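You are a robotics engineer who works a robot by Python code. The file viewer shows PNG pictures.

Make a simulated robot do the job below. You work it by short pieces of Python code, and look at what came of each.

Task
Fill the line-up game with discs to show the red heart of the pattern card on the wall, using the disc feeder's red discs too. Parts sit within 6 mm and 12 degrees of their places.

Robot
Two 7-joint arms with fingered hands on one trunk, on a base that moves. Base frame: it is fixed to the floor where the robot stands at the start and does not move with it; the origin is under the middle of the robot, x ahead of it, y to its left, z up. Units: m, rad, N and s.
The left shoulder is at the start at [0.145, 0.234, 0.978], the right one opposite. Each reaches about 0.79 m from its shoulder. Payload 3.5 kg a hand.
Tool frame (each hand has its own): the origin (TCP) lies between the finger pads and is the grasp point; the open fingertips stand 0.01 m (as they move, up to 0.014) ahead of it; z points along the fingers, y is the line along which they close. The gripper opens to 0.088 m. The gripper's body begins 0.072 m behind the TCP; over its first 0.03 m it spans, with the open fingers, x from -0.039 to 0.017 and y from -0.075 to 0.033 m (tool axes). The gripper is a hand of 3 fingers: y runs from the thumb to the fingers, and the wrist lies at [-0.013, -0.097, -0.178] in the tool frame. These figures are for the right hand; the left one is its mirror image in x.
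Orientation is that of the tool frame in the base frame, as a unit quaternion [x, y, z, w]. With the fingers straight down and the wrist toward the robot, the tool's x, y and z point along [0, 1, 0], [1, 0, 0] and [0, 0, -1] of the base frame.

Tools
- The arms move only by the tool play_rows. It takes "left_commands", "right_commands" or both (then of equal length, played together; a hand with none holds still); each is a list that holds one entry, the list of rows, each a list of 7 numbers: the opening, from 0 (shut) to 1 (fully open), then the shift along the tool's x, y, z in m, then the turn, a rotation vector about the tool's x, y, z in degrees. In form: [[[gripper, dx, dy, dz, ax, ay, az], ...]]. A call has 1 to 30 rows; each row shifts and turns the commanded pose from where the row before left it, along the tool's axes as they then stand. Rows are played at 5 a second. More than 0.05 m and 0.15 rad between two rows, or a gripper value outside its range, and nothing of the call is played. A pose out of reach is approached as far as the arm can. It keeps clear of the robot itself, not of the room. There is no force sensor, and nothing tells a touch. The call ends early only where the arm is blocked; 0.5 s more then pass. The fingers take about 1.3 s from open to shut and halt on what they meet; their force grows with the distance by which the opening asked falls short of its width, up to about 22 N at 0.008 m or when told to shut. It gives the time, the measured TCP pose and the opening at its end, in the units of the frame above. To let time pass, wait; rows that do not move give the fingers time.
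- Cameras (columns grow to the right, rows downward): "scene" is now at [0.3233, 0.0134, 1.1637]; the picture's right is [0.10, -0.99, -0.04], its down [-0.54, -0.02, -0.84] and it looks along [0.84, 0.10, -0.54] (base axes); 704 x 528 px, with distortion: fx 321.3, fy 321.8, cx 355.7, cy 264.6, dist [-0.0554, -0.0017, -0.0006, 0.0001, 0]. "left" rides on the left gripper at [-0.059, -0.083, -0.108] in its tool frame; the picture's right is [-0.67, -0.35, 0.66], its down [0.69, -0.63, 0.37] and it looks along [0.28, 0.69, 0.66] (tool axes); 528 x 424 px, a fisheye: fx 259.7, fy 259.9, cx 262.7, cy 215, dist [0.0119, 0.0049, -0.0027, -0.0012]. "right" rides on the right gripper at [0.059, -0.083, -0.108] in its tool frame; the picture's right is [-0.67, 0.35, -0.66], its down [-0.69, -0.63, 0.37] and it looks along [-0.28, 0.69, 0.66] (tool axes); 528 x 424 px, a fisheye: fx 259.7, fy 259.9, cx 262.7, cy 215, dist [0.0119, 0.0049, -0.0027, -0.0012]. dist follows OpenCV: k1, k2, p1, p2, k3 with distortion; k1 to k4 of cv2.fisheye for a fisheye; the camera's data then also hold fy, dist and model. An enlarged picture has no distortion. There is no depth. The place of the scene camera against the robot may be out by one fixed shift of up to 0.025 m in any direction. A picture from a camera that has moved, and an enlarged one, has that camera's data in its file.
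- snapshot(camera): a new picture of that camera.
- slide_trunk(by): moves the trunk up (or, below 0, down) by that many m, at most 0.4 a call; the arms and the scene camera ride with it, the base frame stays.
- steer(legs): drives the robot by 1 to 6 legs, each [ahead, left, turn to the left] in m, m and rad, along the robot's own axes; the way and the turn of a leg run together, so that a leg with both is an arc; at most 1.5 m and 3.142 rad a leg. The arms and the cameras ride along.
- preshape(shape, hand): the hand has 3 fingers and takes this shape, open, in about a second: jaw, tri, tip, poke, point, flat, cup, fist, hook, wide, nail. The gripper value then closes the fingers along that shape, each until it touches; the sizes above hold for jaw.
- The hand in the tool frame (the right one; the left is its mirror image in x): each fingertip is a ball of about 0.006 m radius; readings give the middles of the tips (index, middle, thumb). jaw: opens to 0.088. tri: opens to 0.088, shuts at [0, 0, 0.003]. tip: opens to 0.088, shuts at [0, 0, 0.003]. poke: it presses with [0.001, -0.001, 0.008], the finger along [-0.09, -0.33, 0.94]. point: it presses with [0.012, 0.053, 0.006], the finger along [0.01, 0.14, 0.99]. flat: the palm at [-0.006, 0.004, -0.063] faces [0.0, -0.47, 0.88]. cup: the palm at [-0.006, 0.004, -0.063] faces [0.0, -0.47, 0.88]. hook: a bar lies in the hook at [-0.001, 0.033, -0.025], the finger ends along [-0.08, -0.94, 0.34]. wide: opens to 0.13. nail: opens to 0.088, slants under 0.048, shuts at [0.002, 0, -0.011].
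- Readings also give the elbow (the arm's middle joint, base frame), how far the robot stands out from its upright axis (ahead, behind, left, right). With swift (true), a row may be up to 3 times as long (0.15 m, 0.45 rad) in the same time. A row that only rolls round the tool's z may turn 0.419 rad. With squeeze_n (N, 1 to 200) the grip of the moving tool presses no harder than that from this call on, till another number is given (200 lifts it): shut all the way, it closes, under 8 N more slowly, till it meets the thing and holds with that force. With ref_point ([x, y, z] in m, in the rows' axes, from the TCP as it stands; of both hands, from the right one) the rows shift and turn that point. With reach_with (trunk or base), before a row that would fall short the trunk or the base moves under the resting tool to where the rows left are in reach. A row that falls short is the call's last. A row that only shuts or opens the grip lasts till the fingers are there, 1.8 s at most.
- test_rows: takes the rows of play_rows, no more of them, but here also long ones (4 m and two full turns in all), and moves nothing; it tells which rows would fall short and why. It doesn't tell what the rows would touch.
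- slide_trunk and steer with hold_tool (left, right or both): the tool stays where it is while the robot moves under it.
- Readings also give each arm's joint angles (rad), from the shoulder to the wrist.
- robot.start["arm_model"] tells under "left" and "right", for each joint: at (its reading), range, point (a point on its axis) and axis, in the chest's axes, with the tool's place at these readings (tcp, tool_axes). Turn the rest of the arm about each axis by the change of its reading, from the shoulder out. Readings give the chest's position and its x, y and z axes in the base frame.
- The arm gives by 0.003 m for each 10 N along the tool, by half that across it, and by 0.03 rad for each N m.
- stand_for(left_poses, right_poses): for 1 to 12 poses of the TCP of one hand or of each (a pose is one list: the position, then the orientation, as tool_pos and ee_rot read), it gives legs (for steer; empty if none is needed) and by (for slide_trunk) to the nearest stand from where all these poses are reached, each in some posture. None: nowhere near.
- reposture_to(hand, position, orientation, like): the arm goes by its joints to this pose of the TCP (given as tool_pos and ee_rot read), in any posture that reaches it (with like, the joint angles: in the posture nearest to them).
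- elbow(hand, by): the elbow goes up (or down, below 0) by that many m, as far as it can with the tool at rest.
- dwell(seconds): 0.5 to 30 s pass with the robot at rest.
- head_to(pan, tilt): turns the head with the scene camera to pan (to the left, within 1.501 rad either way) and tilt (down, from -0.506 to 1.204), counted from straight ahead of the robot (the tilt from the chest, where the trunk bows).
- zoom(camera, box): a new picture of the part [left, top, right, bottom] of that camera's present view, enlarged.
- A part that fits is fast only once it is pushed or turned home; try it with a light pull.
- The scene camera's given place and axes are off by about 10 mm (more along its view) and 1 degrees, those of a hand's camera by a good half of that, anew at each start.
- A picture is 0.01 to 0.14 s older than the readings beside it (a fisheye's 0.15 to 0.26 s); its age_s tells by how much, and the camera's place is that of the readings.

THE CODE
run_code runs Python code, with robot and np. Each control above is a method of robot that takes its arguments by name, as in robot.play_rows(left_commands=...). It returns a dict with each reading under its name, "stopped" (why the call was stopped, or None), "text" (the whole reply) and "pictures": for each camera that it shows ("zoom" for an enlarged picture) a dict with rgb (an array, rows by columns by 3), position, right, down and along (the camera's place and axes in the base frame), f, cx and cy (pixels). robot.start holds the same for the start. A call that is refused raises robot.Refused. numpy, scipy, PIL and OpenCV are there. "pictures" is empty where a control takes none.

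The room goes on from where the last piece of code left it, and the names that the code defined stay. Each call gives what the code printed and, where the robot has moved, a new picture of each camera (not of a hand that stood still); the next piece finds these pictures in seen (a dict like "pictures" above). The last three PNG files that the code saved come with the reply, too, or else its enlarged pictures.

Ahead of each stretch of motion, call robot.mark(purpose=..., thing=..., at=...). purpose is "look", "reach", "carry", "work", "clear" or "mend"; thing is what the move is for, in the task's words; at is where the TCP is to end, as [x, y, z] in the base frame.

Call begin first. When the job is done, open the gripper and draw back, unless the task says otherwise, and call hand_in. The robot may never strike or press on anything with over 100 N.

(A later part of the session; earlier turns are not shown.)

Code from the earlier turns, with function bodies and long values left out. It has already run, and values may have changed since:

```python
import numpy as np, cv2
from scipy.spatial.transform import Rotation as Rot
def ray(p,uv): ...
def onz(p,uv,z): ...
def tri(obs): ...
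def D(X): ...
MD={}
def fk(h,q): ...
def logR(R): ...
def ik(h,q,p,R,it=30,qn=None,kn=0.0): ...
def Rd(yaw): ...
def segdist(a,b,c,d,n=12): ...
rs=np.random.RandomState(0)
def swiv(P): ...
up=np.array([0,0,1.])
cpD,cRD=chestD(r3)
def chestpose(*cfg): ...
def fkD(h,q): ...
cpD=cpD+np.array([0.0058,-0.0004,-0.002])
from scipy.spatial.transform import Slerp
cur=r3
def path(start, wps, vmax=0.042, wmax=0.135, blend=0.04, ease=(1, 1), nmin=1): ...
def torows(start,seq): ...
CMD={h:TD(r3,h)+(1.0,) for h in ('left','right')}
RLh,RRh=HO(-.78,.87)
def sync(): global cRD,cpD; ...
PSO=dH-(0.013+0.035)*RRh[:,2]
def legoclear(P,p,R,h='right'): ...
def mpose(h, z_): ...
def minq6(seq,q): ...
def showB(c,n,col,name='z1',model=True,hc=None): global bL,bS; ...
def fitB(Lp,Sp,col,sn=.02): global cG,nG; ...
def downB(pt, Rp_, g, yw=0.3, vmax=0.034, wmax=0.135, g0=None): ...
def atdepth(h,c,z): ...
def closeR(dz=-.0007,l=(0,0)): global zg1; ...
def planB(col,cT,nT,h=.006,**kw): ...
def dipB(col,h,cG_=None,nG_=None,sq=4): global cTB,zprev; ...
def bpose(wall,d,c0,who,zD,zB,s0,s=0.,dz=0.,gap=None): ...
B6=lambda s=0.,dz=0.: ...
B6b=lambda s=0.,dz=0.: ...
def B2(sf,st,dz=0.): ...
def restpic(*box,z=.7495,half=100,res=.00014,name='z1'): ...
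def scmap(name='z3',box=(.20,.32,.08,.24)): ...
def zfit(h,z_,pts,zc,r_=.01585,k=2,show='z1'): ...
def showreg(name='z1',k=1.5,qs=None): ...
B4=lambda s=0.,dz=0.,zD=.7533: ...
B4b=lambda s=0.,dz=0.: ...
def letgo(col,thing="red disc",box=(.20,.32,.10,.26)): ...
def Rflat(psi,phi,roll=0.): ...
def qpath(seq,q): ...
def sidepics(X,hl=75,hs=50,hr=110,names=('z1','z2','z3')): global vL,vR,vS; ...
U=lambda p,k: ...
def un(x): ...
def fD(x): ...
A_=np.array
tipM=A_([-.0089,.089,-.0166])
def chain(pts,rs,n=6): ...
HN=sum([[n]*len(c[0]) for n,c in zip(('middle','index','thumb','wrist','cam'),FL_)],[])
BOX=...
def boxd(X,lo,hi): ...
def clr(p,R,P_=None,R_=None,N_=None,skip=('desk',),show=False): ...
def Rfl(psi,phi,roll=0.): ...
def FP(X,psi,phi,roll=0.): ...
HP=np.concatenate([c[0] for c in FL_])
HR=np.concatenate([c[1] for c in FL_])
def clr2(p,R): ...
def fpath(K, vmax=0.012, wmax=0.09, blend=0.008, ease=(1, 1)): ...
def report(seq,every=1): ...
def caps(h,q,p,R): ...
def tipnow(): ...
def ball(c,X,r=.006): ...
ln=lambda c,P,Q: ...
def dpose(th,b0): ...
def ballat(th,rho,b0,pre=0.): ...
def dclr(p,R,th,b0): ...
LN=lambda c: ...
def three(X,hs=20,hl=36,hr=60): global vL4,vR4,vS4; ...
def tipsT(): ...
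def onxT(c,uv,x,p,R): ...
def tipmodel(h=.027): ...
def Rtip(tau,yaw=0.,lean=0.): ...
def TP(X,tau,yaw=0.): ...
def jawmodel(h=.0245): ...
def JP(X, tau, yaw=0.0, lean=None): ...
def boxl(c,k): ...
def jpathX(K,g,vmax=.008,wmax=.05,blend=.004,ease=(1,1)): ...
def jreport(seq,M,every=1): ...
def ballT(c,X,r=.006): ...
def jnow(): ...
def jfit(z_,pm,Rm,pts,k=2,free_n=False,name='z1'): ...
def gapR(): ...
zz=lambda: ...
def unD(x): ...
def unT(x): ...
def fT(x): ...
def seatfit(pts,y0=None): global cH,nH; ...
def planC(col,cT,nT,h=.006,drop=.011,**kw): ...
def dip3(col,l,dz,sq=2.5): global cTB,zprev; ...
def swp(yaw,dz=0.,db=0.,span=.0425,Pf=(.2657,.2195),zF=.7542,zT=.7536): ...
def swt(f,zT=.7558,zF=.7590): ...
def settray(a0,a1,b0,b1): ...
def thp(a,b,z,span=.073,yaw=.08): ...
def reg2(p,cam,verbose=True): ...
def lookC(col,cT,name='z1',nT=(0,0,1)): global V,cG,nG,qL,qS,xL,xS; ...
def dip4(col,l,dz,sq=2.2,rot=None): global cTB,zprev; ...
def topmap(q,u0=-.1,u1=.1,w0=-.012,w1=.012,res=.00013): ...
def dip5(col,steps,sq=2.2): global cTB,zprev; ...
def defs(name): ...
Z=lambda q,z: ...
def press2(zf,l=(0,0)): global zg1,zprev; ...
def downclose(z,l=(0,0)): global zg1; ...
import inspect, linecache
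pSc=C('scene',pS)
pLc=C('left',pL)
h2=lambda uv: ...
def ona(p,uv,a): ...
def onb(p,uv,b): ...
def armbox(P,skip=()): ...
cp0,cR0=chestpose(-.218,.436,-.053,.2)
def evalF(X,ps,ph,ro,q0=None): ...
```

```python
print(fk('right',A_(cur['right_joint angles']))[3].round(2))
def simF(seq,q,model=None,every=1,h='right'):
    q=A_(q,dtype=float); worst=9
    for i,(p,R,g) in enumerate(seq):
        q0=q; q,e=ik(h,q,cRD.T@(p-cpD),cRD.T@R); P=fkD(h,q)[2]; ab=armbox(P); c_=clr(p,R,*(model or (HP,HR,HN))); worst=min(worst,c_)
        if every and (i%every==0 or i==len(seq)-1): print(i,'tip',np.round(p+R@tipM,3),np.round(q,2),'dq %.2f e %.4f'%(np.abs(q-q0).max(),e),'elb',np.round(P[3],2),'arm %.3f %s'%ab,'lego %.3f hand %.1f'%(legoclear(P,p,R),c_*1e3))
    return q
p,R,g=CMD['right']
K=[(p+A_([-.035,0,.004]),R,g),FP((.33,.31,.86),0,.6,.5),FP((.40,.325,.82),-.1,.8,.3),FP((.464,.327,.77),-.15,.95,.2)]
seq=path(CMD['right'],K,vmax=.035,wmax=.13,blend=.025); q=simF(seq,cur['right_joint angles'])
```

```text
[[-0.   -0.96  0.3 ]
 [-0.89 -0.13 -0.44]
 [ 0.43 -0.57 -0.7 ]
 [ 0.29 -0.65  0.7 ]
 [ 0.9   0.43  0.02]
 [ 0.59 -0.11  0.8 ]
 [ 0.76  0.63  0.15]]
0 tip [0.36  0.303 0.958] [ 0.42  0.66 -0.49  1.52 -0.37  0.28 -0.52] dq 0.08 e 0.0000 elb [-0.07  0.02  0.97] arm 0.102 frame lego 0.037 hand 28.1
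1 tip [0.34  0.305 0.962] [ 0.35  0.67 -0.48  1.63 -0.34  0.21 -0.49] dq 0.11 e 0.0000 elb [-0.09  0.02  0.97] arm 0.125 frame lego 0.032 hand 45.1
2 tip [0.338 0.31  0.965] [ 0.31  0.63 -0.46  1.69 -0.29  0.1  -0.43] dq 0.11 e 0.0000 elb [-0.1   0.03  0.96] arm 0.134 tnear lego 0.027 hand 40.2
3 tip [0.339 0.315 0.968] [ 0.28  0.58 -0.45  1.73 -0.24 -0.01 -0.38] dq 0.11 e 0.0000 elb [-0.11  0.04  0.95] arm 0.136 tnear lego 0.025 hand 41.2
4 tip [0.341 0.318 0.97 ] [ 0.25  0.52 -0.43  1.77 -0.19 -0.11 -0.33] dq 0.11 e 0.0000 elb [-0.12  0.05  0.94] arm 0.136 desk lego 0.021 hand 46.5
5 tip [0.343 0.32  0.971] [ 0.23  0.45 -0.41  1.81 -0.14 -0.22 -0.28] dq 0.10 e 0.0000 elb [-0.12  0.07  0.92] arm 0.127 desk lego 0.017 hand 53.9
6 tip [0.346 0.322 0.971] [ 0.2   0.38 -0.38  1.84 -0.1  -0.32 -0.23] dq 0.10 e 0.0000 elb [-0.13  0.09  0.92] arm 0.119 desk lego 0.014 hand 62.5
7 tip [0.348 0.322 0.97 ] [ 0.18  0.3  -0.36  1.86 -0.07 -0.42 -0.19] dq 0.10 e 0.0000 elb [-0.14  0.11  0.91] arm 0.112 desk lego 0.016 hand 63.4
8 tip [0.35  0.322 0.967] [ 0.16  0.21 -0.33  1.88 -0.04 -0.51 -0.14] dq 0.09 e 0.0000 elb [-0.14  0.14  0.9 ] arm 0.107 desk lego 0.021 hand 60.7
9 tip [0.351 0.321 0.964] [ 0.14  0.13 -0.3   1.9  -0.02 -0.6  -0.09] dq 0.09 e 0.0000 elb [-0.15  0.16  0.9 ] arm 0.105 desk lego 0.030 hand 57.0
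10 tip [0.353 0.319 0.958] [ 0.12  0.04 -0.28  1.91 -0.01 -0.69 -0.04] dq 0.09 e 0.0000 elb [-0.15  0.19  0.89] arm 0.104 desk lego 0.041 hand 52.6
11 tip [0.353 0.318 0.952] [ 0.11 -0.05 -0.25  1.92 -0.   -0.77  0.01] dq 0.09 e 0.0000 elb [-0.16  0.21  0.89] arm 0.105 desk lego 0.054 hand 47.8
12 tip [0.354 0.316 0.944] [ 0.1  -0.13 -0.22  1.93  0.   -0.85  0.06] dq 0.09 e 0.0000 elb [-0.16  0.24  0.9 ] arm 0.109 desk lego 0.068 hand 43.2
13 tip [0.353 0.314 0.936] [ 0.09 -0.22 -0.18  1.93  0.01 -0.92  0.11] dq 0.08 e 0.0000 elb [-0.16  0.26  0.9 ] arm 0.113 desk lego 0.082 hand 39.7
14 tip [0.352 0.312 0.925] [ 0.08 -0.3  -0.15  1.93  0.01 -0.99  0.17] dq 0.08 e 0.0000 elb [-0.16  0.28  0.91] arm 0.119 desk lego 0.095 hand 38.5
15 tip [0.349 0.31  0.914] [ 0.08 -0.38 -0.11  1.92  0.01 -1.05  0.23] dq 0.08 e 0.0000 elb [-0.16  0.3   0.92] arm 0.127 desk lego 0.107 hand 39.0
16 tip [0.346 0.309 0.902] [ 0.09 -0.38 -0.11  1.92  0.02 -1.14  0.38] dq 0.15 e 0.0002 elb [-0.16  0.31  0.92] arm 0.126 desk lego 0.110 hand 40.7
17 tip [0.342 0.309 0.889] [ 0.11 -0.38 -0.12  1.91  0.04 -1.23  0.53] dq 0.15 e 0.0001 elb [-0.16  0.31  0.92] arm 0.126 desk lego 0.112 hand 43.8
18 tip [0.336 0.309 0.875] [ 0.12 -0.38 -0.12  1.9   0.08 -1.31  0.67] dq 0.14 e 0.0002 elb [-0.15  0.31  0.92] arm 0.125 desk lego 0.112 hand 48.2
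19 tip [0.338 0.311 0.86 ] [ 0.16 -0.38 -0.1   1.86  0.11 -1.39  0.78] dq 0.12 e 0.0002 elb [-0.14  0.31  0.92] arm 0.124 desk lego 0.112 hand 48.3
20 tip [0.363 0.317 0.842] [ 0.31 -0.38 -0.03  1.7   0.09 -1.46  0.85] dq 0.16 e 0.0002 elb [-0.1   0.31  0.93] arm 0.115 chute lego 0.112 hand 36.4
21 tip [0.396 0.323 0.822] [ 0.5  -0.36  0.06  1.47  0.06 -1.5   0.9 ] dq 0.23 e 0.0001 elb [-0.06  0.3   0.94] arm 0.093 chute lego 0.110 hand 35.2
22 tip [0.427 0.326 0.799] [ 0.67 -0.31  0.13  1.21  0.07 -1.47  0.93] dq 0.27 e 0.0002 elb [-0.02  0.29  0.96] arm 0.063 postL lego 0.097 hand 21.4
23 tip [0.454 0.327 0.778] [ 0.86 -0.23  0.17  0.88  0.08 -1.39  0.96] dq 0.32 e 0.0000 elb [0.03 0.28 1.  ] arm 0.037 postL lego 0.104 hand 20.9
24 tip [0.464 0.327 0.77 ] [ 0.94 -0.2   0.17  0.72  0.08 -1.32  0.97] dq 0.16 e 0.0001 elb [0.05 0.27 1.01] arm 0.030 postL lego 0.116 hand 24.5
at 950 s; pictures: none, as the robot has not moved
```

```python
def posts(h,p,R,sw=(20,40,60,80,100,120),n=120,tol=10):
    rng=MD[h]['rng']; sols=[]
    for _ in range(n):
        q=rs.uniform(rng[:,0],rng[:,1]); q[:4]=[rs.uniform(0,2),rs.uniform(0,1.7),rs.uniform(-2.2,.7),1.2]
        q,e=ik(h,q,cRD.T@(A_(p)-cpD),cRD.T@R,it=40)
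        if e<1e-3: P=fkD(h,q)[2]; sols.append((q,P,swiv(P)*(-1 if h=='right' else 1)))
    for sg in (-1,1):
        for s_ in sw:
            c=[o for o in sols if np.sign(o[0][5])==sg and abs(o[2]-s_)<tol]
            if c: o=min(c,key=lambda o:abs(o[2]-s_)); print('    sw %4.0f'%o[2],np.round(o[0],2),np.round(o[1][3],2),'lego %.3f'%legoclear(o[1],A_(p),R,h))
for nm,(p,R) in dict(far=FP((.465,.327,.752),-.15,.95,.2)[:2],near=FP((.30,.305,.752),.3,1.0,-.1)[:2],pick=(A_([.29,.30,.75]),Rtip(0,0,0)),pick2=(A_([.29,.30,.75]),Rtip(0,-.7,0)),seat=(A_([.2643,.2175,.768]),Rtip(0,0,0)),slot=(CMD['right'][0]-A_([0,.037,0]),CMD['right'][1])).items():
    print(nm); posts('right',p,R)
print(PSO,RRh.round(2))
```

```text
far
    sw   20 [ 0.99 -0.03 -0.32  0.61  0.46 -1.23  1.15] [0.06 0.24 1.02] lego 0.110
    sw   41 [ 1.03  0.06 -0.64  0.61  0.72 -1.2   1.26] [0.07 0.23 1.03] lego 0.115
    sw   59 [ 1.1   0.12 -0.94  0.61  0.96 -1.14  1.35] [0.08 0.22 1.05] lego 0.127
    sw   80 [ 1.19  0.17 -1.27  0.62  1.21 -1.04  1.41] [0.09 0.21 1.07] lego 0.146
    sw   99 [ 1.28  0.19 -1.58  0.62  1.44 -0.93  1.45] [0.1  0.21 1.08] lego 0.167
    sw  119 [ 1.38  0.17 -1.9   0.62  1.71 -0.8   1.45] [0.11 0.22 1.1 ] lego 0.188
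    sw   15 [ 0.98 -0.06 -0.23  0.6   2.84  1.24 -2.71] [0.06 0.25 1.02] lego 0.111
    sw   57 [ 1.09  0.12 -0.91  0.61 -2.83  1.15 -2.43] [0.08 0.22 1.04] lego 0.125
    sw   78 [ 1.18  0.17 -1.25  0.62 -2.52  1.05 -2.3 ] [0.09 0.21 1.06] lego 0.144
    sw  104 [ 1.31  0.19 -1.67  0.62 -2.1   0.9  -2.16] [0.11 0.22 1.09] lego 0.172
    sw  113 [ 1.35  0.18 -1.8   0.62 -1.96  0.84 -2.13] [0.11 0.22 1.1 ] lego 0.182
near
    sw   21 [ 0.36  0.21 -0.39  1.67  0.78 -1.77  0.62] [-0.08  0.14  0.92] lego 0.016
    sw   37 [ 0.45  0.4  -0.59  1.68  0.9  -1.68  0.8 ] [-0.06  0.09  0.94] lego 0.025
    sw   59 [ 0.64  0.61 -0.91  1.69  1.01 -1.5   1.  ] [-0.02  0.05  0.99] lego 0.056
    sw   79 [ 0.87  0.73 -1.23  1.69  1.06 -1.3   1.16] [0.03 0.03 1.04] lego 0.082
    sw   96 [ 1.1   0.77 -1.55  1.7   1.08 -1.11  1.3 ] [0.06 0.04 1.09] lego 0.101
    sw  121 [ 1.43  0.71 -2.    1.69  1.04 -0.81  1.53] [0.1  0.07 1.16] lego 0.107
    sw   23 [ 0.37  0.24 -0.42  1.67  2.84  1.76  2.7 ] [-0.08  0.13  0.92] lego 0.015
    sw   80 [ 0.88  0.74 -1.26  1.69 -2.8   1.29 -2.69] [0.03 0.03 1.05] lego 0.083
    sw  102 [ 1.17  0.77 -1.65  1.7  -2.63  1.04 -2.36] [0.07 0.04 1.11] lego 0.106
    sw  117 [ 1.37  0.73 -1.92  1.69 -2.55  0.87 -2.11] [0.1  0.06 1.15] lego 0.107
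pick
    sw   20 [ 0.73  0.17 -0.17  0.91  1.46 -1.69 -0.96] [0.02 0.16 0.97] lego 0.043
    sw   45 [ 0.8   0.35 -0.57  0.92  1.74 -1.46 -0.96] [0.03 0.12 1.  ] lego 0.060
    sw   68 [ 0.91  0.48 -0.95  0.92  2.01 -1.23 -1.02] [0.05 0.1  1.03] lego 0.078
    sw   80 [ 0.99  0.53 -1.16  0.93  2.17 -1.11 -1.09] [0.06 0.09 1.05] lego 0.089
    sw  100 [ 1.13  0.56 -1.5   0.93  2.48 -0.94 -1.23] [0.08 0.09 1.08] lego 0.099
    sw  118 [ 1.27  0.55 -1.82  0.93  2.84 -0.83 -1.43] [0.1  0.11 1.11] lego 0.099
    sw   21 [ 0.73  0.18 -0.19  0.91 -2.7   1.69  1.16] [0.02 0.16 0.97] lego 0.044
    sw   39 [ 0.78  0.31 -0.47  0.92 -2.36  1.52  1.3 ] [0.03 0.13 0.99] lego 0.056
    sw   64 [ 0.89  0.46 -0.89  0.92 -1.89  1.27  1.43] [0.05 0.1  1.02] lego 0.074
    sw   79 [ 0.98  0.52 -1.13  0.93 -1.61  1.13  1.45] [0.06 0.09 1.04] lego 0.087
    sw  100 [ 1.13  0.56 -1.5   0.93 -1.17  0.94  1.41] [0.08 0.09 1.08] lego 0.099
    sw  123 [ 1.3   0.54 -1.91  0.93 -0.61  0.81  1.23] [0.1  0.11 1.11] lego 0.099
pick2
    sw   19 [ 0.49  0.18 -0.23  1.32  1.04 -1.33 -0.3 ] [-0.04  0.15  0.93] lego 0.009
    sw   40 [ 0.57  0.39 -0.53  1.32  1.16 -1.13 -0.17] [-0.02  0.1   0.96] lego 0.027
    sw   58 [ 0.68  0.54 -0.81  1.33  1.25 -0.94 -0.07] [-0.    0.07  0.99] lego 0.044
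    sw   83 [ 0.91  0.68 -1.23  1.34  1.34 -0.64  0.05] [0.04 0.05 1.04] lego 0.068
    sw   99 [ 1.08  0.72 -1.52  1.34  1.37 -0.45  0.13] [0.06 0.05 1.08] lego 0.083
    sw  117 [ 1.27  0.69 -1.85  1.34  1.34 -0.22  0.29] [0.09 0.07 1.12] lego 0.095
    sw   20 [ 0.49  0.19 -0.24  1.32 -2.84  1.32  2.1 ] [-0.04  0.15  0.93] lego 0.009
    sw   60 [ 0.7   0.56 -0.84  1.33 -2.37  0.92  2.59] [0.   0.07 0.99] lego 0.045
    sw   82 [ 0.89  0.68 -1.2   1.34 -2.15  0.66  2.84] [0.04 0.05 1.04] lego 0.066
    sw   94 [ 1.02  0.71 -1.42  1.34 -2.04  0.52  2.98] [0.05 0.05 1.07] lego 0.078
    sw  116 [ 1.26  0.7  -1.84  1.34 -1.91  0.23 -2.98] [0.09 0.07 1.12] lego 0.095
seat
    sw   21 [ 0.6   0.3  -0.06  1.13  1.59 -1.93 -0.88] [-0.01  0.12  0.96] lego 0.038
    sw   38 [ 0.63  0.45 -0.31  1.13  1.74 -1.73 -0.9 ] [-0.01  0.08  0.98] lego 0.046
    sw   61 [ 0.72  0.63 -0.67  1.13  1.95 -1.46 -0.97] [0.01 0.05 1.01] lego 0.046
    sw   79 [ 0.85  0.74 -0.99  1.14  2.14 -1.24 -1.06] [0.02 0.03 1.05] lego 0.046
    sw  101 [ 1.06  0.82 -1.43  1.15  2.45 -0.99 -1.25] [0.05 0.02 1.09] lego 0.046
    sw  121 [ 1.26  0.81 -1.83  1.15  2.84 -0.83 -1.51] [0.08 0.04 1.13] lego 0.046
    sw   21 [ 0.6   0.29 -0.05  1.13 -2.81  1.93  1.01] [-0.01  0.12  0.96] lego 0.038
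    sw   42 [ 0.64  0.48 -0.37  1.13 -2.39  1.69  1.21] [-0.    0.07  0.98] lego 0.046
    sw   60 [ 0.72  0.63 -0.67  1.13 -2.04  1.46  1.34] [0.01 0.05 1.01] lego 0.046
    sw   76 [ 0.83  0.73 -0.95  1.14 -1.73  1.26  1.39] [0.02 0.03 1.04] lego 0.046
    sw  102 [ 1.06  0.82 -1.43  1.15 -1.21  0.99  1.36] [0.05 0.02 1.09] lego 0.046
    sw  119 [ 1.24  0.81 -1.78  1.15 -0.8   0.85  1.23] [0.07 0.03 1.13] lego 0.046
slot
    sw   21 [ 0.36  0.32  0.03  1.42  2.05 -0.76 -2.75] [-0.08  0.1   0.93] lego 0.026
    sw   38 [ 0.38  0.51 -0.2   1.42  2.36 -0.55 -2.98] [-0.08  0.05  0.95] lego 0.038
    sw   54 [ 0.43  0.67 -0.43  1.42  2.84 -0.42  2.92] [-0.07  0.02  0.98] lego 0.050
    sw   90 [ 0.72  0.97 -1.06  1.44 -2.01 -0.58  1.96] [-0.02 -0.03  1.06] lego 0.066
    sw  105 [ 0.92  1.03 -1.39  1.44 -1.65 -0.77  1.87] [ 0.   -0.03  1.1 ] lego 0.067
    sw  118 [ 1.11  1.03 -1.7   1.44 -1.4  -0.96  1.88] [ 0.03 -0.02  1.13] lego 0.067
    sw   25 [ 0.36  0.37 -0.03  1.42 -1.39  0.7  -0.02] [-0.08  0.09  0.93] lego 0.029
    sw   39 [ 0.38  0.52 -0.22  1.42 -1.03  0.54 -0.13] [-0.08  0.05  0.95] lego 0.039
    sw   59 [ 0.46  0.73 -0.51  1.42 -0.27  0.4  -0.61] [-0.06  0.01  0.99] lego 0.053
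    sw   81 [ 0.63  0.91 -0.89  1.43  0.61  0.48 -1.3 ] [-0.04 -0.02  1.04] lego 0.063
    sw   98 [ 0.82  1.01 -1.24  1.44  0.99  0.68 -1.6 ] [-0.01 -0.03  1.08] lego 0.067
    sw  121 [ 1.15  1.02 -1.78  1.44  1.26  1.   -1.78] [ 0.03 -0.02  1.14] lego 0.067
[0.2239 0.4036 1.0815] [[-0.71  0.54  0.45]
 [ 0.7   0.54  0.46]
 [-0.    0.64 -0.76]]
at 950 s; pictures: none, as the robot has not moved
```

```python
tipI=A_([.01,.0809,-.0214])
def FI(X,psi,phi,roll): R=Rfl(psi,phi,roll); return A_(X)-R@tipI,R,1.0
print(Rfl(0,1.,1.57).round(2))
for X in ((.464,.328,.752),(.44,.311,.752),(.41,.310,.752),(.37,.310,.752),(.30,.305,.752)):
    res=[]
    for ps in (-.3,-.15,0,.15,.3,.45):
        for ph in np.arange(.7,1.25,.1):
            for ro in (.8,1.,1.2,1.4,1.6,1.8):
                p,R,_=FI(X,ps,ph,ro); c_=clr(p,R,skip=('desk',)); hm=(p+R@tipM)[2]-X[2]; ht=(p+R@A_([.0344,.0483,-.0388]))[2]-X[2]
                if c_>.004 and hm>.001 and ht>.008: res.append((min(c_,.012)+.002*ro,c_,ps,ph,ro,hm,ht))
    res.sort(reverse=True); n=0
    for _,c_,ps,ph,ro,hm,ht in res:
        p,R,_=FI(X,ps,ph,ro); q=A_([1.2,.3,-1.3,.7,-1.8,.9,2.])
        for _ in range(2): q,e=ik('right',q,cRD.T@(p-cpD),cRD.T@R)
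        P=fkD('right',q)[2]
        if e<.001 and q[3]>.3 and armbox(P)[0]>.01:
            print(X,np.round([c_*1e3,ps,ph,ro,hm*1e3,ht*1e3],2),np.round(q,2),'arm %.3f %s'%armbox(P),end=''); clr(p,R,show=True); n+=1
            if n>=4: break
```

```text
[[ 0.84  0.41  0.35]
 [ 0.   -0.65  0.76]
 [ 0.54 -0.64 -0.55]]
at 950 s; pictures: none, as the robot has not moved
```

```python
for X in ((.464,.328,.752),(.44,.311,.752),(.41,.310,.752),(.37,.310,.752),(.30,.305,.752)):
    res=[]
    for ps in (-.3,-.15,0,.15,.3,.45):
        for ph in np.arange(.7,1.25,.1):
            for ro in (-.8,-1.,-1.2,-1.4,-1.6,-1.8):
                p,R,_=FI(X,ps,ph,ro); c_=clr(p,R,skip=('desk',)); hm=(p+R@tipM)[2]-X[2]; ht=(p+R@A_([.0344,.0483,-.0388]))[2]-X[2]
                if c_>.004 and hm>.000 and ht>.006: res.append((min(c_,.012)-.002*ro,c_,ps,ph,ro,hm,ht))
    res.sort(reverse=True); n=0; print(len(res))
    for _,c_,ps,ph,ro,hm,ht in res:
        p,R,_=FI(X,ps,ph,ro); q=A_([1.2,.3,-1.3,.7,-1.8,.9,2.])
        for _ in range(2): q,e=ik('right',q,cRD.T@(p-cpD),cRD.T@R)
        P=fkD('right',q)[2]
        if e<.001 and q[3]>.3 and armbox(P)[0]>.01:
            print(X,np.round([c_*1e3,ps,ph,ro,hm*1e3,ht*1e3],2),np.round(q,2),'arm %.3f %s'%armbox(P),end=''); clr(p,R,show=True); n+=1
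            if n>=4: break
```

```text
16
(0.464, 0.328, 0.752) [ 5.    0.    0.7  -1.8   7.82  6.46] [ 1.35  0.22 -1.95  0.75 -2.84  0.89  2.89] arm 0.017 postL    counter 5.0(index), desk 11.0(index), postL 12.9(thumb), frame 13.1(thumb), slider 19.9(thumb)
32
(0.44, 0.311, 0.752) [12.54 -0.3   0.9  -1.8   3.95 14.62] [ 1.38  0.15 -1.88  0.63 -2.49  1.13  2.61] arm 0.021 postL    desk 12.5(index), counter 14.2(index), postL 19.8(thumb), frame 20.5(thumb), slider 21.0(thumb)
(0.44, 0.311, 0.752) [11.79 -0.15  0.8  -1.8   5.91 10.59] [ 1.37  0.26 -1.91  0.86 -2.74  1.08  2.79] arm 0.023 postL    desk 11.8(index), slider 13.2(thumb), postL 13.7(thumb), frame 13.7(thumb), cheekL 14.0(thumb)
(0.44, 0.311, 0.752) [11.79 -0.3   0.8  -1.8   5.91 10.59] [ 1.38  0.17 -1.93  0.73 -2.65  1.18  2.79] arm 0.033 postL    desk 11.8(index), counter 12.7(index), slider 22.0(thumb), frame 22.3(thumb), postL 22.9(thumb)
(0.44, 0.311, 0.752) [12.65 -0.3   0.9  -1.6   4.45 13.23] [ 1.37  0.18 -1.84  0.66 -2.49  1.15  2.77] arm 0.018 postL    desk 12.6(index), counter 14.2(index), postL 19.6(wrist), frame 21.4(wrist), slider 24.3(thumb)
62
(0.41, 0.31, 0.752) [13.21 -0.3   1.   -1.8   1.94 18.49] [ 1.42  0.26 -1.88  0.83 -2.44  1.19  2.6 ] arm 0.025 postL    desk 13.2(index), counter 15.2(middle), cheekL 20.0(thumb), slider 23.4(thumb), postL 24.9(thumb)
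(0.41, 0.31, 0.752) [13.05 -0.15  1.   -1.8   1.94 18.49] [ 1.41  0.32 -1.87  0.92 -2.48  1.1   2.56] arm 0.019 postL    cheekL 13.1(thumb), desk 13.2(index), counter 14.7(middle), slider 17.4(thumb), postL 18.8(thumb)
(0.41, 0.31, 0.752) [12.54 -0.15  0.9  -1.8   3.95 14.62] [ 1.41  0.34 -1.91  1.02 -2.66  1.13  2.74] arm 0.033 postL    desk 12.5(index), cheekL 13.0(thumb), counter 14.3(middle), slider 19.8(thumb), postL 21.8(thumb)
(0.41, 0.31, 0.752) [12.54 -0.3   0.9  -1.8   3.95 14.62] [ 1.42  0.27 -1.92  0.93 -2.59  1.23  2.77] arm 0.040 postL    desk 12.5(index), counter 14.2(middle), cheekL 20.9(thumb), slider 25.9(thumb), postL 27.9(thumb)
120
(0.37, 0.31, 0.752) [13.21  0.    1.   -1.8   1.94 18.49] [ 1.42  0.47 -1.89  1.24 -2.65  1.1   2.65] arm 0.050 postL    desk 13.2(index), counter 14.5(middle), cheekL 14.7(thumb), lip 28.4(thumb), slider 32.0(middle)
(0.37, 0.31, 0.752) [13.21 -0.15  1.   -1.8   1.94 18.49] [ 1.44  0.41 -1.91  1.19 -2.61  1.2   2.72] arm 0.053 postL    desk 13.2(index), counter 14.9(middle), cheekL 20.5(thumb), slider 31.3(middle), postL 33.3(middle)
(0.37, 0.31, 0.752) [13.21 -0.3   1.   -1.8   1.94 18.49] [ 1.45  0.36 -1.92  1.13 -2.55  1.29  2.77] arm 0.057 postL    desk 13.2(index), counter 15.4(middle), cheekL 24.4(middle), slider 30.2(middle), postL 32.5(middle)
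(0.37, 0.31, 0.752) [12.54  0.    0.9  -1.8   3.95 14.62] [ 1.41  0.48 -1.91  1.31 -2.84  1.15  2.8 ] arm 0.065 postL    desk 12.5(index), counter 14.7(middle), cheekL 15.8(thumb), lip 27.5(thumb), slider 32.6(middle)
132
(0.3, 0.305, 0.752) [13.21  0.15  1.   -1.8   1.94 18.49] [ 1.49  0.59 -2.03  1.6  -2.84  1.11  2.85] arm 0.115 postL    desk 13.2(index), cheekL 37.1(middle), lip 46.4(middle), grey 47.4(middle), tleft 56.9(thumb)
(0.3, 0.305, 0.752) [13.21  0.    1.   -1.8   1.94 18.49] [ 1.45  0.57 -1.95  1.59 -2.84  1.27  2.84] arm 0.109 grey    desk 13.2(index), cheekL 34.1(middle), lip 43.3(middle), grey 47.3(middle), counter 58.5(middle)
(0.3, 0.305, 0.752) [13.21 -0.15  1.   -1.8   1.94 18.49] [ 1.46  0.52 -1.95  1.55 -2.79  1.37  2.9 ] arm 0.104 grey    desk 13.2(index), cheekL 31.3(middle), lip 40.3(middle), grey 47.4(middle), counter 59.4(middle)
(0.3, 0.305, 0.752) [13.21 -0.3   1.   -1.8   1.94 18.49] [ 1.47  0.47 -1.95  1.5  -2.73  1.46  2.95] arm 0.098 chute    desk 13.2(index), cheekL 28.8(middle), lip 37.5(middle), grey 47.4(middle), counter 61.0(middle)
at 950 s; pictures: none, as the robot has not moved
```

```python
DP=[(.464,.325),(.452,.311),(.44,.305),(.425,.304),(.41,.304),(.39,.304),(.37,.304),(.35,.304),(.32,.304),(.29,.304)]
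res=[]
for ps in (-.3,-.2,-.1,0,.1,.2):
    for ph in (.85,.95,1.05,1.15):
        for ro in (-.4,-.2,0,.2,.4,.6):
            c_=min(clr(*FP((*x,.752),ps,ph,ro)[:2]) for x in DP)
            if c_>.006:
                p,R,q,e,P=evalF((*DP[0],.752),ps,ph,ro,A_([1.19,.17,-1.27,.62,1.21,-1.04,1.41])); ab=min(armbox(evalF((*x,.752),ps,ph,ro,q)[4]) for x in DP[:4])
                if e<.001: res.append((c_,ps,ph,ro,q[3],ab[0],(p+R@tipI)[2]-.752))
for r_ in sorted(res,reverse=True)[:25]: print(np.round(r_,3))
```

```text
[ 0.013 -0.1    1.05   0.6    0.473  0.012  0.013]
[ 0.013 -0.2    1.05   0.6    0.34   0.02   0.013]
[ 0.013 -0.1    0.95   0.6    0.679  0.024  0.013]
[0.013 0.    0.95  0.6   0.73  0.017 0.013]
[ 0.013 -0.2    0.95   0.6    0.599  0.031  0.013]
[ 0.012 -0.3    0.95   0.6    0.465  0.039  0.013]
[0.012 0.    0.85  0.6   0.838 0.027 0.013]
[ 0.011 -0.1    0.85   0.6    0.79   0.036  0.013]
[ 0.011 -0.1    1.05   0.4    0.466  0.011  0.011]
[ 0.011 -0.2    1.05   0.4    0.324  0.018  0.011]
[ 0.01  -0.2    0.85   0.6    0.715  0.043  0.013]
[0.01  0.    1.05  0.6   0.54  0.005 0.013]
[0.009 0.    0.95  0.4   0.727 0.016 0.011]
[ 0.009 -0.1    0.95   0.4    0.676  0.023  0.011]
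[ 0.009 -0.2    0.95   0.4    0.595  0.03   0.011]
[ 0.009 -0.3    0.95   0.4    0.461  0.037  0.011]
[ 0.009 -0.3    0.85   0.6    0.6    0.05   0.013]
[0.009 0.    1.05  0.4   0.533 0.004 0.011]
[0.008 0.1   0.85  0.6   0.864 0.019 0.013]
[0.008 0.1   0.95  0.6   0.756 0.008 0.013]
[0.007 0.1   0.85  0.4   0.862 0.018 0.011]
[0.007 0.    0.85  0.4   0.836 0.026 0.011]
[ 0.007 -0.1    0.85   0.4    0.788  0.035  0.011]
[ 0.007 -0.2    0.85   0.4    0.714  0.042  0.011]
[ 0.007 -0.3    0.85   0.4    0.6    0.049  0.011]
at 950 s; pictures: none, as the robot has not moved
```

```python
WR=A_([-.013,-.097,-.178])
def wpath(start,K,ref=WR,**kw):
    # path that interpolates a point riding on the tool
    f=lambda k:(k[0]+k[1]@ref,k[1],k[2]); return [(p-R@ref,R,g) for p,R,g in path(f(start),[f(k) for k in K],**kw)]
FD=lambda a,b,z:FP((a,b,z),-.1,.92,.45)
p,R,g=CMD['right']; s_ret=[(p+A_([-.008,0,.002]),R,g),(p+A_([-.028,.002,.005]),R,g),(p+A_([-.04,.004,.006]),R,g)]
print(p+R@WR, FD(.464,.325,.77)[0]+FD(.464,.325,.77)[1]@WR)
R0=R; R1=FD(0,0,0)[1]; sl=Slerp([0,1],Rot.from_matrix([R0,R1])); print(np.linalg.norm(logR(R1@R0.T)))
def KW(w,t): R=sl(t).as_matrix(); return (A_(w)-R@WR,R,1.)
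K=[KW((.215,.27,.975),.4),KW((.27,.335,.995),.8),FD(.458,.327,.785),FD(.464,.325,.768)]
st=(s_ret[-1][0],R0,1.); seq=wpath(st,K,vmax=.022,wmax=.125,blend=.02); q=simF(s_ret+seq,cur['right_joint angles'],every=2); torows(CMD['right'],s_ret+seq)
s2=path(seq[-1],[FD(*x,.752) for x in DP],vmax=.012,blend=.005); q2=simF(s2,q,every=4)
```

```text
[0.2081 0.12   0.9368] [0.3144 0.3359 0.9653]
2.5624819518248323
0 tip [0.363 0.303 0.959] [ 0.43  0.66 -0.5   1.51 -0.37  0.29 -0.52] dq 0.07 e 0.0000 elb [-0.07  0.02  0.97] arm 0.099 frame lego 0.038 hand 25.6
2 tip [0.331 0.307 0.963] [ 0.34  0.69 -0.48  1.65 -0.36  0.22 -0.5 ] dq 0.05 e 0.0000 elb [-0.1   0.01  0.97] arm 0.131 frame lego 0.035 hand 45.3
4 tip [0.355 0.313 0.97 ] [ 0.37  0.63 -0.48  1.65 -0.28  0.07 -0.42] dq 0.11 e 0.0000 elb [-0.09  0.03  0.96] arm 0.122 frame lego 0.036 hand 44.8
6 tip [0.39  0.319 0.976] [ 0.4   0.51 -0.46  1.64 -0.17 -0.16 -0.3 ] dq 0.11 e 0.0000 elb [-0.07  0.06  0.95] arm 0.108 frame lego 0.035 hand 32.0
8 tip [0.42  0.323 0.973] [ 0.42  0.36 -0.39  1.61 -0.1  -0.38 -0.22] dq 0.10 e 0.0000 elb [-0.06  0.1   0.93] arm 0.095 postL lego 0.025 hand 27.4
10 tip [0.443 0.328 0.964] [ 0.44  0.17 -0.3   1.56 -0.08 -0.56 -0.13] dq 0.09 e 0.0000 elb [-0.06  0.15  0.92] arm 0.079 postL lego 0.018 hand 32.0
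12 tip [0.461 0.324 0.947] [ 0.47  0.01 -0.19  1.5  -0.1  -0.71 -0.03] dq 0.08 e 0.0000 elb [-0.05  0.2   0.92] arm 0.068 postL lego 0.033 hand 27.3
14 tip [0.473 0.315 0.924] [ 0.51 -0.13 -0.07  1.43 -0.13 -0.84  0.09] dq 0.07 e 0.0000 elb [-0.04  0.24  0.93] arm 0.058 postL lego 0.054 hand 18.0
16 tip [0.478 0.311 0.899] [ 0.57 -0.25  0.06  1.36 -0.17 -0.96  0.24] dq 0.08 e 0.0000 elb [-0.03  0.27  0.95] arm 0.051 postL lego 0.078 hand 16.0
18 tip [0.476 0.313 0.872] [ 0.65 -0.34  0.2   1.28 -0.21 -1.08  0.4 ] dq 0.09 e 0.0000 elb [-0.02  0.3   0.96] arm 0.049 postL lego 0.103 hand 24.1
20 tip [0.471 0.317 0.842] [ 0.74 -0.38  0.31  1.18 -0.2  -1.19  0.6 ] dq 0.11 e 0.0002 elb [-0.01  0.31  0.98] arm 0.046 postL lego 0.118 hand 31.8
22 tip [0.464 0.32  0.807] [ 0.84 -0.38  0.43  1.03 -0.16 -1.26  0.79] dq 0.09 e 0.0002 elb [0.01 0.31 0.99] arm 0.037 postL lego 0.127 hand 35.0
24 tip [0.462 0.326 0.775] [ 0.93 -0.34  0.52  0.84 -0.14 -1.24  0.92] dq 0.10 e 0.0000 elb [0.03 0.3  1.01] arm 0.031 postL lego 0.131 hand 25.9
25 tip [0.464 0.325 0.768] [ 0.94 -0.32  0.51  0.79 -0.14 -1.2   0.93] dq 0.05 e 0.0000 elb [0.03 0.3  1.01] arm 0.029 postL lego 0.129 hand 24.1
0 tip [0.464 0.325 0.764] [ 0.94 -0.32  0.51  0.77 -0.14 -1.19  0.93] dq 0.02 e 0.0001 elb [0.03 0.3  1.01] arm 0.029 postL lego 0.128 hand 22.0
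4 tip [0.437 0.305 0.752] [ 0.8  -0.37  0.51  0.99 -0.11 -1.25  0.83] dq 0.09 e 0.0000 elb [0.   0.31 0.99] arm 0.035 postL lego 0.117 hand 10.2
8 tip [0.389 0.304 0.752] [ 0.55 -0.38  0.25  1.28  0.04 -1.41  0.91] dq 0.06 e 0.0002 elb [-0.05  0.3   0.95] arm 0.079 postL lego 0.103 hand 10.4
12 tip [0.341 0.304 0.752] [ 0.35 -0.38  0.08  1.5   0.1  -1.5   0.95] dq 0.05 e 0.0002 elb [-0.09  0.3   0.93] arm 0.083 grey lego 0.097 hand 16.2
16 tip [0.294 0.304 0.752] [ 0.16 -0.38 -0.05  1.68  0.12 -1.55  0.97] dq 0.04 e 0.0002 elb [-0.14  0.3   0.92] arm 0.086 grey lego 0.098 hand 16.2
17 tip [0.29  0.304 0.752] [ 0.15 -0.38 -0.06  1.7   0.12 -1.55  0.97] dq 0.02 e 0.0002 elb [-0.15  0.3   0.92] arm 0.087 grey lego 0.099 hand 16.2
at 950 s; pictures: none, as the robot has not moved
```

```python
def elbowsim(h,q,p,R,by):
    q=A_(q,dtype=float); z0=fkD(h,q)[2][3][2]
    for _ in range(400):
        pc,Rc,P,A=fk(h,q); J=np.concatenate([np.cross(A,pc-P).T,0.2*A.T]); nv=np.linalg.svd(J)[2][-1]
        z=fkD(h,q)[2][3][2]; s_=np.sign((fkD(h,q+nv*1e-3)[2][3][2]-z)*by); q=ik(h,q+nv*.02*s_,cRD.T@(p-cpD),cRD.T@R)[0]
        if abs(fkD(h,q)[2][3][2]-z0)>=abs(by): break
    return q
q0=simF(s_ret,cur['right_joint angles'],every=0)
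for by in (.10,.15):
    qe=elbowsim('right',q0,st[0],st[1],by); print('by',by,np.round(qe,2))
    q=simF(seq,qe,every=3); q2=simF(s2,q,every=6)
    RG=Rtip(0,0,0); pe=s2[-1]; s3=wpath(pe,[(pe[0]+up*.03,pe[1],1.),(A_([.29,.31,.79]),RG,1.),(A_([.29,.31,.75]),RG,1.)],ref=np.zeros(3),vmax=.02,wmax=.125,blend=.01); q3=simF(s3,q2,model=jawmodel(.03),every=4)
```

```text
by 0.1 [ 0.72  1.02 -1.16  1.67  1.24  0.6  -1.92]
0 tip [0.338 0.309 0.965] [ 0.71  1.   -1.13  1.67  1.31  0.58 -1.95] dq 0.07 e 0.0000 elb [-0.03 -0.04  1.06] arm 0.129 frame lego 0.040 hand 47.4
3 tip [0.39  0.319 0.976] [ 0.71  0.85 -1.03  1.66  1.93  0.58 -2.33] dq 0.20 e 0.0000 elb [-0.02 -0.01  1.04] arm 0.108 frame lego 0.062 hand 32.0
6 tip [0.432 0.325 0.969] [ 0.8   0.73 -1.07  1.61  2.32  0.82 -2.51] dq 0.10 e 0.0000 elb [0.01 0.03 1.03] arm 0.086 postL lego 0.081 hand 28.7
9 tip [0.461 0.324 0.947] [ 0.86  0.6  -1.05  1.52  2.55  1.02 -2.54] dq 0.07 e 0.0000 elb [0.04 0.07 1.03] arm 0.068 postL lego 0.091 hand 27.3
12 tip [0.477 0.312 0.912] [ 0.88  0.49 -0.99  1.42  2.74  1.16 -2.5 ] dq 0.06 e 0.0000 elb [0.05 0.09 1.02] arm 0.054 postL lego 0.094 hand 15.9
15 tip [0.476 0.313 0.872] [ 0.86  0.33 -0.81  1.29  2.84  1.29 -2.53] dq 0.12 e 0.0003 elb [0.05 0.14 1.  ] arm 0.049 postL lego 0.073 hand 24.1
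18 tip [0.468 0.318 0.824] [ 0.82  0.12 -0.51  1.11  2.84  1.37 -2.59] dq 0.10 e 0.0002 elb [0.04 0.19 0.99] arm 0.041 postL lego 0.058 hand 32.9
21 tip [0.462 0.326 0.775] [ 0.88 -0.04 -0.23  0.84  2.84  1.32 -2.58] dq 0.10 e 0.0002 elb [0.04 0.24 1.  ] arm 0.031 postL lego 0.084 hand 25.9
22 tip [0.464 0.325 0.768] [ 0.9  -0.05 -0.2   0.79  2.84  1.28 -2.58] dq 0.05 e 0.0002 elb [0.05 0.24 1.  ] arm 0.029 postL lego 0.088 hand 24.1
0 tip [0.464 0.325 0.764] [ 0.9  -0.06 -0.19  0.77  2.84  1.26 -2.57] dq 0.02 e 0.0002 elb [0.05 0.24 1.  ] arm 0.029 postL lego 0.089 hand 22.0
6 tip [0.413 0.304 0.752] [ 0.65 -0.01 -0.26  1.15  2.77  1.43 -2.63] dq 0.07 e 0.0000 elb [-0.01  0.21  0.95] arm 0.057 postL lego 0.038 hand 10.2
12 tip [0.341 0.304 0.752] [ 0.41  0.03 -0.37  1.51  2.67  1.59 -2.64] dq 0.05 e 0.0000 elb [-0.07  0.2   0.92] arm 0.083 grey lego 0.032 hand 16.2
17 tip [0.29  0.304 0.752] [ 0.27  0.07 -0.45  1.71  2.6   1.67 -2.64] dq 0.01 e 0.0000 elb [-0.11  0.18  0.9 ] arm 0.087 grey lego 0.039 hand 16.2
0 tip [0.29  0.304 0.758] [ 0.27  0.07 -0.45  1.72  2.6   1.7  -2.65] dq 0.03 e 0.0001 elb [-0.11  0.18  0.9 ] arm 0.093 grey lego 0.040 hand 7.8
4 tip [0.313 0.324 0.788] [ 0.33  0.17 -0.44  1.76  2.83  1.63 -2.91] dq 0.10 e 0.0000 elb [-0.09  0.15  0.91] arm 0.111 desk lego 0.027 hand 17.0
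8 tip [0.331 0.356 0.797] [ 0.46  0.43 -0.55  1.75  2.84  1.38 -2.98] dq 0.10 e 0.1333 elb [-0.06  0.08  0.94] arm 0.125 postL lego 0.039 hand 14.1
12 tip [0.329 0.384 0.804] [ 1.55  0.66 -2.17  1.49  2.84 -0.03 -0.91] dq 1.64 e 0.0001 elb [0.11 0.09 1.19] arm 0.091 postL lego 0.126 hand 14.3
16 tip [0.312 0.399 0.807] [ 1.4   0.67 -1.92  1.24  2.75 -0.52 -1.15] dq 0.13 e 0.0000 elb [0.1  0.08 1.15] arm 0.056 postL lego 0.113 hand 18.8
20 tip [0.299 0.399 0.773] [ 1.27  0.55 -1.79  0.95  2.78 -0.82 -1.38] dq 0.07 e 0.0000 elb [0.1  0.11 1.11] arm 0.035 frame lego 0.106 hand 13.5
21 tip [0.299 0.399 0.767] [ 1.26  0.54 -1.79  0.93  2.78 -0.82 -1.39] dq 0.03 e 0.0001 elb [0.1  0.11 1.1 ] arm 0.035 frame lego 0.105 hand 9.7
by 0.15 [ 1.    1.07 -1.57  1.67  1.38  0.88 -2.03]
0 tip [0.338 0.309 0.965] [ 1.    1.05 -1.56  1.68  1.43  0.87 -2.04] dq 0.05 e 0.0000 elb [ 0.01 -0.03  1.12] arm 0.129 frame lego 0.040 hand 47.4
3 tip [0.39  0.319 0.976] [ 1.02  0.94 -1.49  1.66  1.88  0.89 -2.16] dq 0.15 e 0.0000 elb [ 0.03 -0.01  1.1 ] arm 0.108 frame lego 0.072 hand 32.0
6 tip [0.432 0.325 0.969] [ 1.06  0.81 -1.45  1.61  2.27  1.   -2.25] dq 0.12 e 0.0000 elb [0.05 0.03 1.09] arm 0.086 postL lego 0.101 hand 28.7
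9 tip [0.461 0.324 0.947] [ 1.09  0.68 -1.4   1.53  2.57  1.11 -2.25] dq 0.09 e 0.0000 elb [0.07 0.06 1.08] arm 0.068 postL lego 0.122 hand 27.3
12 tip [0.477 0.312 0.912] [ 1.09  0.59 -1.32  1.42  2.84  1.17 -2.21] dq 0.09 e 0.0000 elb [0.08 0.08 1.07] arm 0.054 postL lego 0.130 hand 15.9
15 tip [0.476 0.313 0.872] [ 0.86  0.33 -0.81  1.29  2.84  1.29 -2.53] dq 0.13 e 0.0004 elb [0.05 0.14 1.  ] arm 0.049 postL lego 0.073 hand 24.1
18 tip [0.468 0.318 0.824] [ 0.82  0.12 -0.51  1.11  2.84  1.37 -2.59] dq 0.10 e 0.0002 elb [0.04 0.19 0.99] arm 0.041 postL lego 0.058 hand 32.9
21 tip [0.462 0.326 0.775] [ 0.88 -0.04 -0.23  0.84  2.84  1.32 -2.58] dq 0.10 e 0.0002 elb [0.04 0.24 1.  ] arm 0.031 postL lego 0.084 hand 25.9
22 tip [0.464 0.325 0.768] [ 0.9  -0.05 -0.2   0.79  2.84  1.28 -2.58] dq 0.05 e 0.0002 elb [0.05 0.24 1.  ] arm 0.029 postL lego 0.088 hand 24.1
0 tip [0.464 0.325 0.764] [ 0.9  -0.06 -0.19  0.77  2.84  1.26 -2.57] dq 0.02 e 0.0002 elb [0.05 0.24 1.  ] arm 0.029 postL lego 0.089 hand 22.0
6 tip [0.413 0.304 0.752] [ 0.65 -0.01 -0.26  1.15  2.77  1.43 -2.63] dq 0.07 e 0.0000 elb [-0.01  0.21  0.95] arm 0.057 postL lego 0.038 hand 10.2
12 tip [0.341 0.304 0.752] [ 0.41  0.03 -0.37  1.51  2.67  1.59 -2.64] dq 0.05 e 0.0000 elb [-0.07  0.2   0.92] arm 0.083 grey lego 0.032 hand 16.2
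17 tip [0.29  0.304 0.752] [ 0.27  0.07 -0.45  1.71  2.6   1.67 -2.64] dq 0.01 e 0.0000 elb [-0.11  0.18  0.9 ] arm 0.087 grey lego 0.039 hand 16.2
0 tip [0.29  0.304 0.758] [ 0.27  0.07 -0.45  1.72  2.6   1.7  -2.65] dq 0.03 e 0.0001 elb [-0.11  0.18  0.9 ] arm 0.093 grey lego 0.040 hand 7.8
4 tip [0.313 0.324 0.788] [ 0.33  0.17 -0.44  1.76  2.83  1.63 -2.91] dq 0.10 e 0.0000 elb [-0.09  0.15  0.91] arm 0.111 desk lego 0.027 hand 17.0
8 tip [0.331 0.356 0.797] [ 0.46  0.43 -0.55  1.75  2.84  1.38 -2.98] dq 0.10 e 0.1333 elb [-0.06  0.08  0.94] arm 0.125 postL lego 0.039 hand 14.1
12 tip [0.329 0.384 0.804] [ 1.55  0.66 -2.17  1.49  2.84 -0.03 -0.91] dq 1.64 e 0.0001 elb [0.11 0.09 1.19] arm 0.091 postL lego 0.126 hand 14.3
16 tip [0.312 0.399 0.807] [ 1.4   0.67 -1.92  1.24  2.75 -0.52 -1.15] dq 0.13 e 0.0000 elb [0.1  0.08 1.15] arm 0.056 postL lego 0.113 hand 18.8
20 tip [0.299 0.399 0.773] [ 1.27  0.55 -1.79  0.95  2.78 -0.82 -1.38] dq 0.07 e 0.0000 elb [0.1  0.11 1.11] arm 0.035 frame lego 0.106 hand 13.5
21 tip [0.299 0.399 0.767] [ 1.26  0.54 -1.79  0.93  2.78 -0.82 -1.39] dq 0.03 e 0.0001 elb [0.1  0.11 1.1 ] arm 0.035 frame lego 0.105 hand 9.7
at 950 s; pictures: none, as the robot has not moved
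```

```python
def swto(h,q,p,R,target):
    q=ik(h,q,cRD.T@(p-cpD),cRD.T@R,it=60)[0]; sg=-1 if h=='right' else 1
    for _ in range(400):
        s_=swiv(fkD(h,q)[2])*sg
        if abs(s_-target)<1.5: break
        pc,Rc,P,A=fk(h,q); J=np.concatenate([np.cross(A,pc-P).T,0.2*A.T]); nv=np.linalg.svd(J)[2][-1]
        d_=np.sign((swiv(fkD(h,q+nv*1e-3)[2])*sg-s_)*(target-s_)); q=ik(h,q+nv*.02*d_,cRD.T@(p-cpD),cRD.T@R)[0]
    return q
def jsim(qa,qb,n=10,model=None):
    for t in np.linspace(0,1,n+1):
        q=qa+(qb-qa)*t; p,R,P=fkD('right',q); print(round(t,1),'tcp',np.round(p,3),'tip',np.round(p+R@tipM,3),'wr',np.round(P[6],2),'elb',np.round(P[3],2),'arm %.3f %s'%armbox(P),'lego %.3f'%legoclear(P,p,R),end=''); clr(p,R,*(model or (HP,HR,HN)),show=True)
for X in ((.37,.32,.83),(.42,.325,.81)):
    ph_,Rh_,_=FD(*X); qh=swto('right',A_([1.0,.5,-1.3,1.3,1.1,-1.2,1.3]),ph_,Rh_,95); print(X,np.round(qh,2)); jsim(q0,qh,model=jawmodel(.027))
```

```text
(0.37, 0.32, 0.83) [ 1.28  0.62 -1.49  1.58  1.18 -1.26  2.27]
0.0 tcp [0.347 0.22  0.944] tip [0.331 0.307 0.963] wr [0.21 0.16 0.95] elb [-0.1   0.01  0.97] arm 0.131 frame lego 0.035    postL 33.3(index), frame 34.5(thumb), lego 45.2(wrist), tnear 88.7(cam), tright 90.0(cam)
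0.1 tcp [0.359 0.253 0.933] tip [0.35  0.333 0.975] wr [0.23 0.19 0.95] elb [-0.07  0.02  0.98] arm 0.118 frame lego 0.043    postL 15.1(index), frame 20.1(thumb), lego 63.8(wrist), tnear 91.5(cam), tleft 95.9(cam)
0.2 tcp [0.363 0.287 0.921] tip [0.368 0.356 0.98 ] wr [0.24 0.22 0.96] elb [-0.04  0.02  0.98] arm 0.108 frame lego 0.054    postL 13.8(thumb), frame 18.7(thumb), lego 86.4(wrist), tleft 102.0(cam), tnear 102.2(cam)
0.3 tcp [0.361 0.319 0.909] tip [0.384 0.377 0.976] wr [0.25 0.24 0.96] elb [-0.02  0.03  1.  ] arm 0.098 postL lego 0.066    postL 28.0(thumb), frame 31.4(thumb), cheekL 94.3(thumb), slider 98.8(thumb), lego 109.9(wrist)
0.4 tcp [0.354 0.348 0.895] tip [0.397 0.393 0.962] wr [0.25 0.27 0.97] elb [0.   0.04 1.01] arm 0.092 postL lego 0.079    postL 59.8(thumb), frame 62.3(thumb), cheekL 94.0(thumb), counter 100.3(thumb), slider 101.8(thumb)
0.5 tcp [0.343 0.371 0.883] tip [0.405 0.404 0.941] wr [0.25 0.29 0.97] elb [0.02 0.05 1.02] arm 0.091 postL lego 0.093    postL 76.5(palm), frame 80.7(palm), grey 84.6(thumb), chute 85.7(index), counter 96.7(thumb)
0.6 tcp [0.331 0.387 0.871] tip [0.407 0.408 0.915] wr [0.25 0.31 0.97] elb [0.04 0.06 1.04] arm 0.094 postL lego 0.108    chute 71.0(index), grey 71.6(thumb), postL 81.4(palm), frame 84.3(palm), zero 92.3(middle)
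0.7 tcp [0.318 0.395 0.859] tip [0.405 0.401 0.886] wr [0.25 0.32 0.97] elb [0.06 0.06 1.06] arm 0.099 postL lego 0.125    chute 61.6(index), grey 64.3(thumb), counter 78.9(middle), zero 83.5(middle), postL 84.5(palm)
0.8 tcp [0.307 0.394 0.85 ] tip [0.397 0.384 0.86 ] wr [0.25 0.33 0.97] elb [0.07 0.07 1.08] arm 0.104 postL lego 0.142    chute 58.9(thumb), grey 59.3(thumb), counter 71.4(middle), zero 80.2(middle), postL 84.4(palm)
0.9 tcp [0.298 0.384 0.842] tip [0.385 0.357 0.84 ] wr [0.25 0.33 0.97] elb [0.09 0.08 1.1 ] arm 0.106 chute lego 0.160    grey 49.0(middle), chute 62.9(thumb), counter 70.8(middle), postL 75.2(middle), frame 77.4(middle)
1.0 tcp [0.292 0.367 0.839] tip [0.37 0.32 0.83] wr [0.25 0.33 0.98] elb [0.1  0.09 1.12] arm 0.108 chute lego 0.178    grey 45.2(middle), postL 65.2(middle), frame 68.6(middle), counter 72.7(index), chute 74.8(thumb)
(0.42, 0.325, 0.81) [ 1.29  0.5  -1.49  1.27  1.22 -1.12  2.05]
0.0 tcp [0.347 0.22  0.944] tip [0.331 0.307 0.963] wr [0.21 0.16 0.95] elb [-0.1   0.01  0.97] arm 0.131 frame lego 0.035    postL 33.3(index), frame 34.5(thumb), lego 45.2(wrist), tnear 88.7(cam), tright 90.0(cam)
0.1 tcp [0.362 0.251 0.925] tip [0.354 0.331 0.967] wr [0.23 0.19 0.95] elb [-0.07  0.02  0.97] arm 0.114 frame lego 0.038    postL 9.2(index), frame 15.1(index), lego 59.3(wrist), tnear 84.7(cam), tleft 89.5(cam)
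0.2 tcp [0.37  0.283 0.905] tip [0.376 0.353 0.963] wr [0.24 0.21 0.94] elb [-0.04  0.03  0.98] arm 0.099 frame lego 0.045    postL 8.9(thumb), frame 12.5(thumb), lego 79.3(wrist), tleft 88.2(cam), tnear 89.0(cam)
0.3 tcp [0.372 0.314 0.886] tip [0.396 0.372 0.952] wr [0.26 0.24 0.94] elb [-0.02  0.04  0.99] arm 0.085 postL lego 0.054    postL 16.6(thumb), frame 19.9(thumb), cheekL 71.9(thumb), slider 74.7(thumb), counter 97.8(thumb)
0.4 tcp [0.369 0.342 0.869] tip [0.413 0.388 0.934] wr [0.26 0.27 0.94] elb [0.   0.05 1.  ] arm 0.073 postL lego 0.066    postL 45.7(thumb), frame 48.1(thumb), cheekL 68.6(thumb), counter 72.2(thumb), slider 73.1(thumb)
0.5 tcp [0.363 0.365 0.853] tip [0.426 0.399 0.91 ] wr [0.27 0.29 0.94] elb [0.03 0.06 1.02] arm 0.066 postL lego 0.079    postL 56.4(palm), frame 58.9(palm), counter 61.7(thumb), grey 69.7(thumb), zero 69.7(thumb)
0.6 tcp [0.356 0.381 0.839] tip [0.433 0.402 0.882] wr [0.28 0.31 0.94] elb [0.05 0.08 1.03] arm 0.064 postL lego 0.096    grey 52.3(thumb), zero 54.2(middle), counter 59.6(middle), postL 62.5(middle), frame 65.3(middle)
0.7 tcp [0.349 0.39  0.829] tip [0.435 0.397 0.855] wr [0.28 0.32 0.94] elb [0.06 0.09 1.05] arm 0.065 postL lego 0.113    zero 41.1(middle), grey 41.4(thumb), counter 42.8(middle), postL 65.9(wrist), frame 69.0(middle)
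0.8 tcp [0.344 0.391 0.821] tip [0.433 0.382 0.832] wr [0.29 0.33 0.94] elb [0.08 0.1  1.07] arm 0.066 postL lego 0.133    counter 30.6(middle), zero 33.9(middle), grey 35.6(thumb), chute 64.4(thumb), postL 66.1(palm)
0.9 tcp [0.341 0.385 0.817] tip [0.428 0.357 0.816] wr [0.29 0.34 0.95] elb [0.1  0.11 1.09] arm 0.066 postL lego 0.154    counter 25.2(middle), zero 33.3(middle), grey 34.8(thumb), postL 57.7(palm), frame 58.6(palm)
1.0 tcp [0.342 0.372 0.819] tip [0.42  0.325 0.81 ] wr [0.3  0.34 0.96] elb [0.11 0.13 1.11] arm 0.064 postL lego 0.177    counter 26.3(middle), zero 33.1(index), grey 39.4(thumb), postL 42.1(middle), frame 42.2(middle)
at 950 s; pictures: none, as the robot has not moved
```

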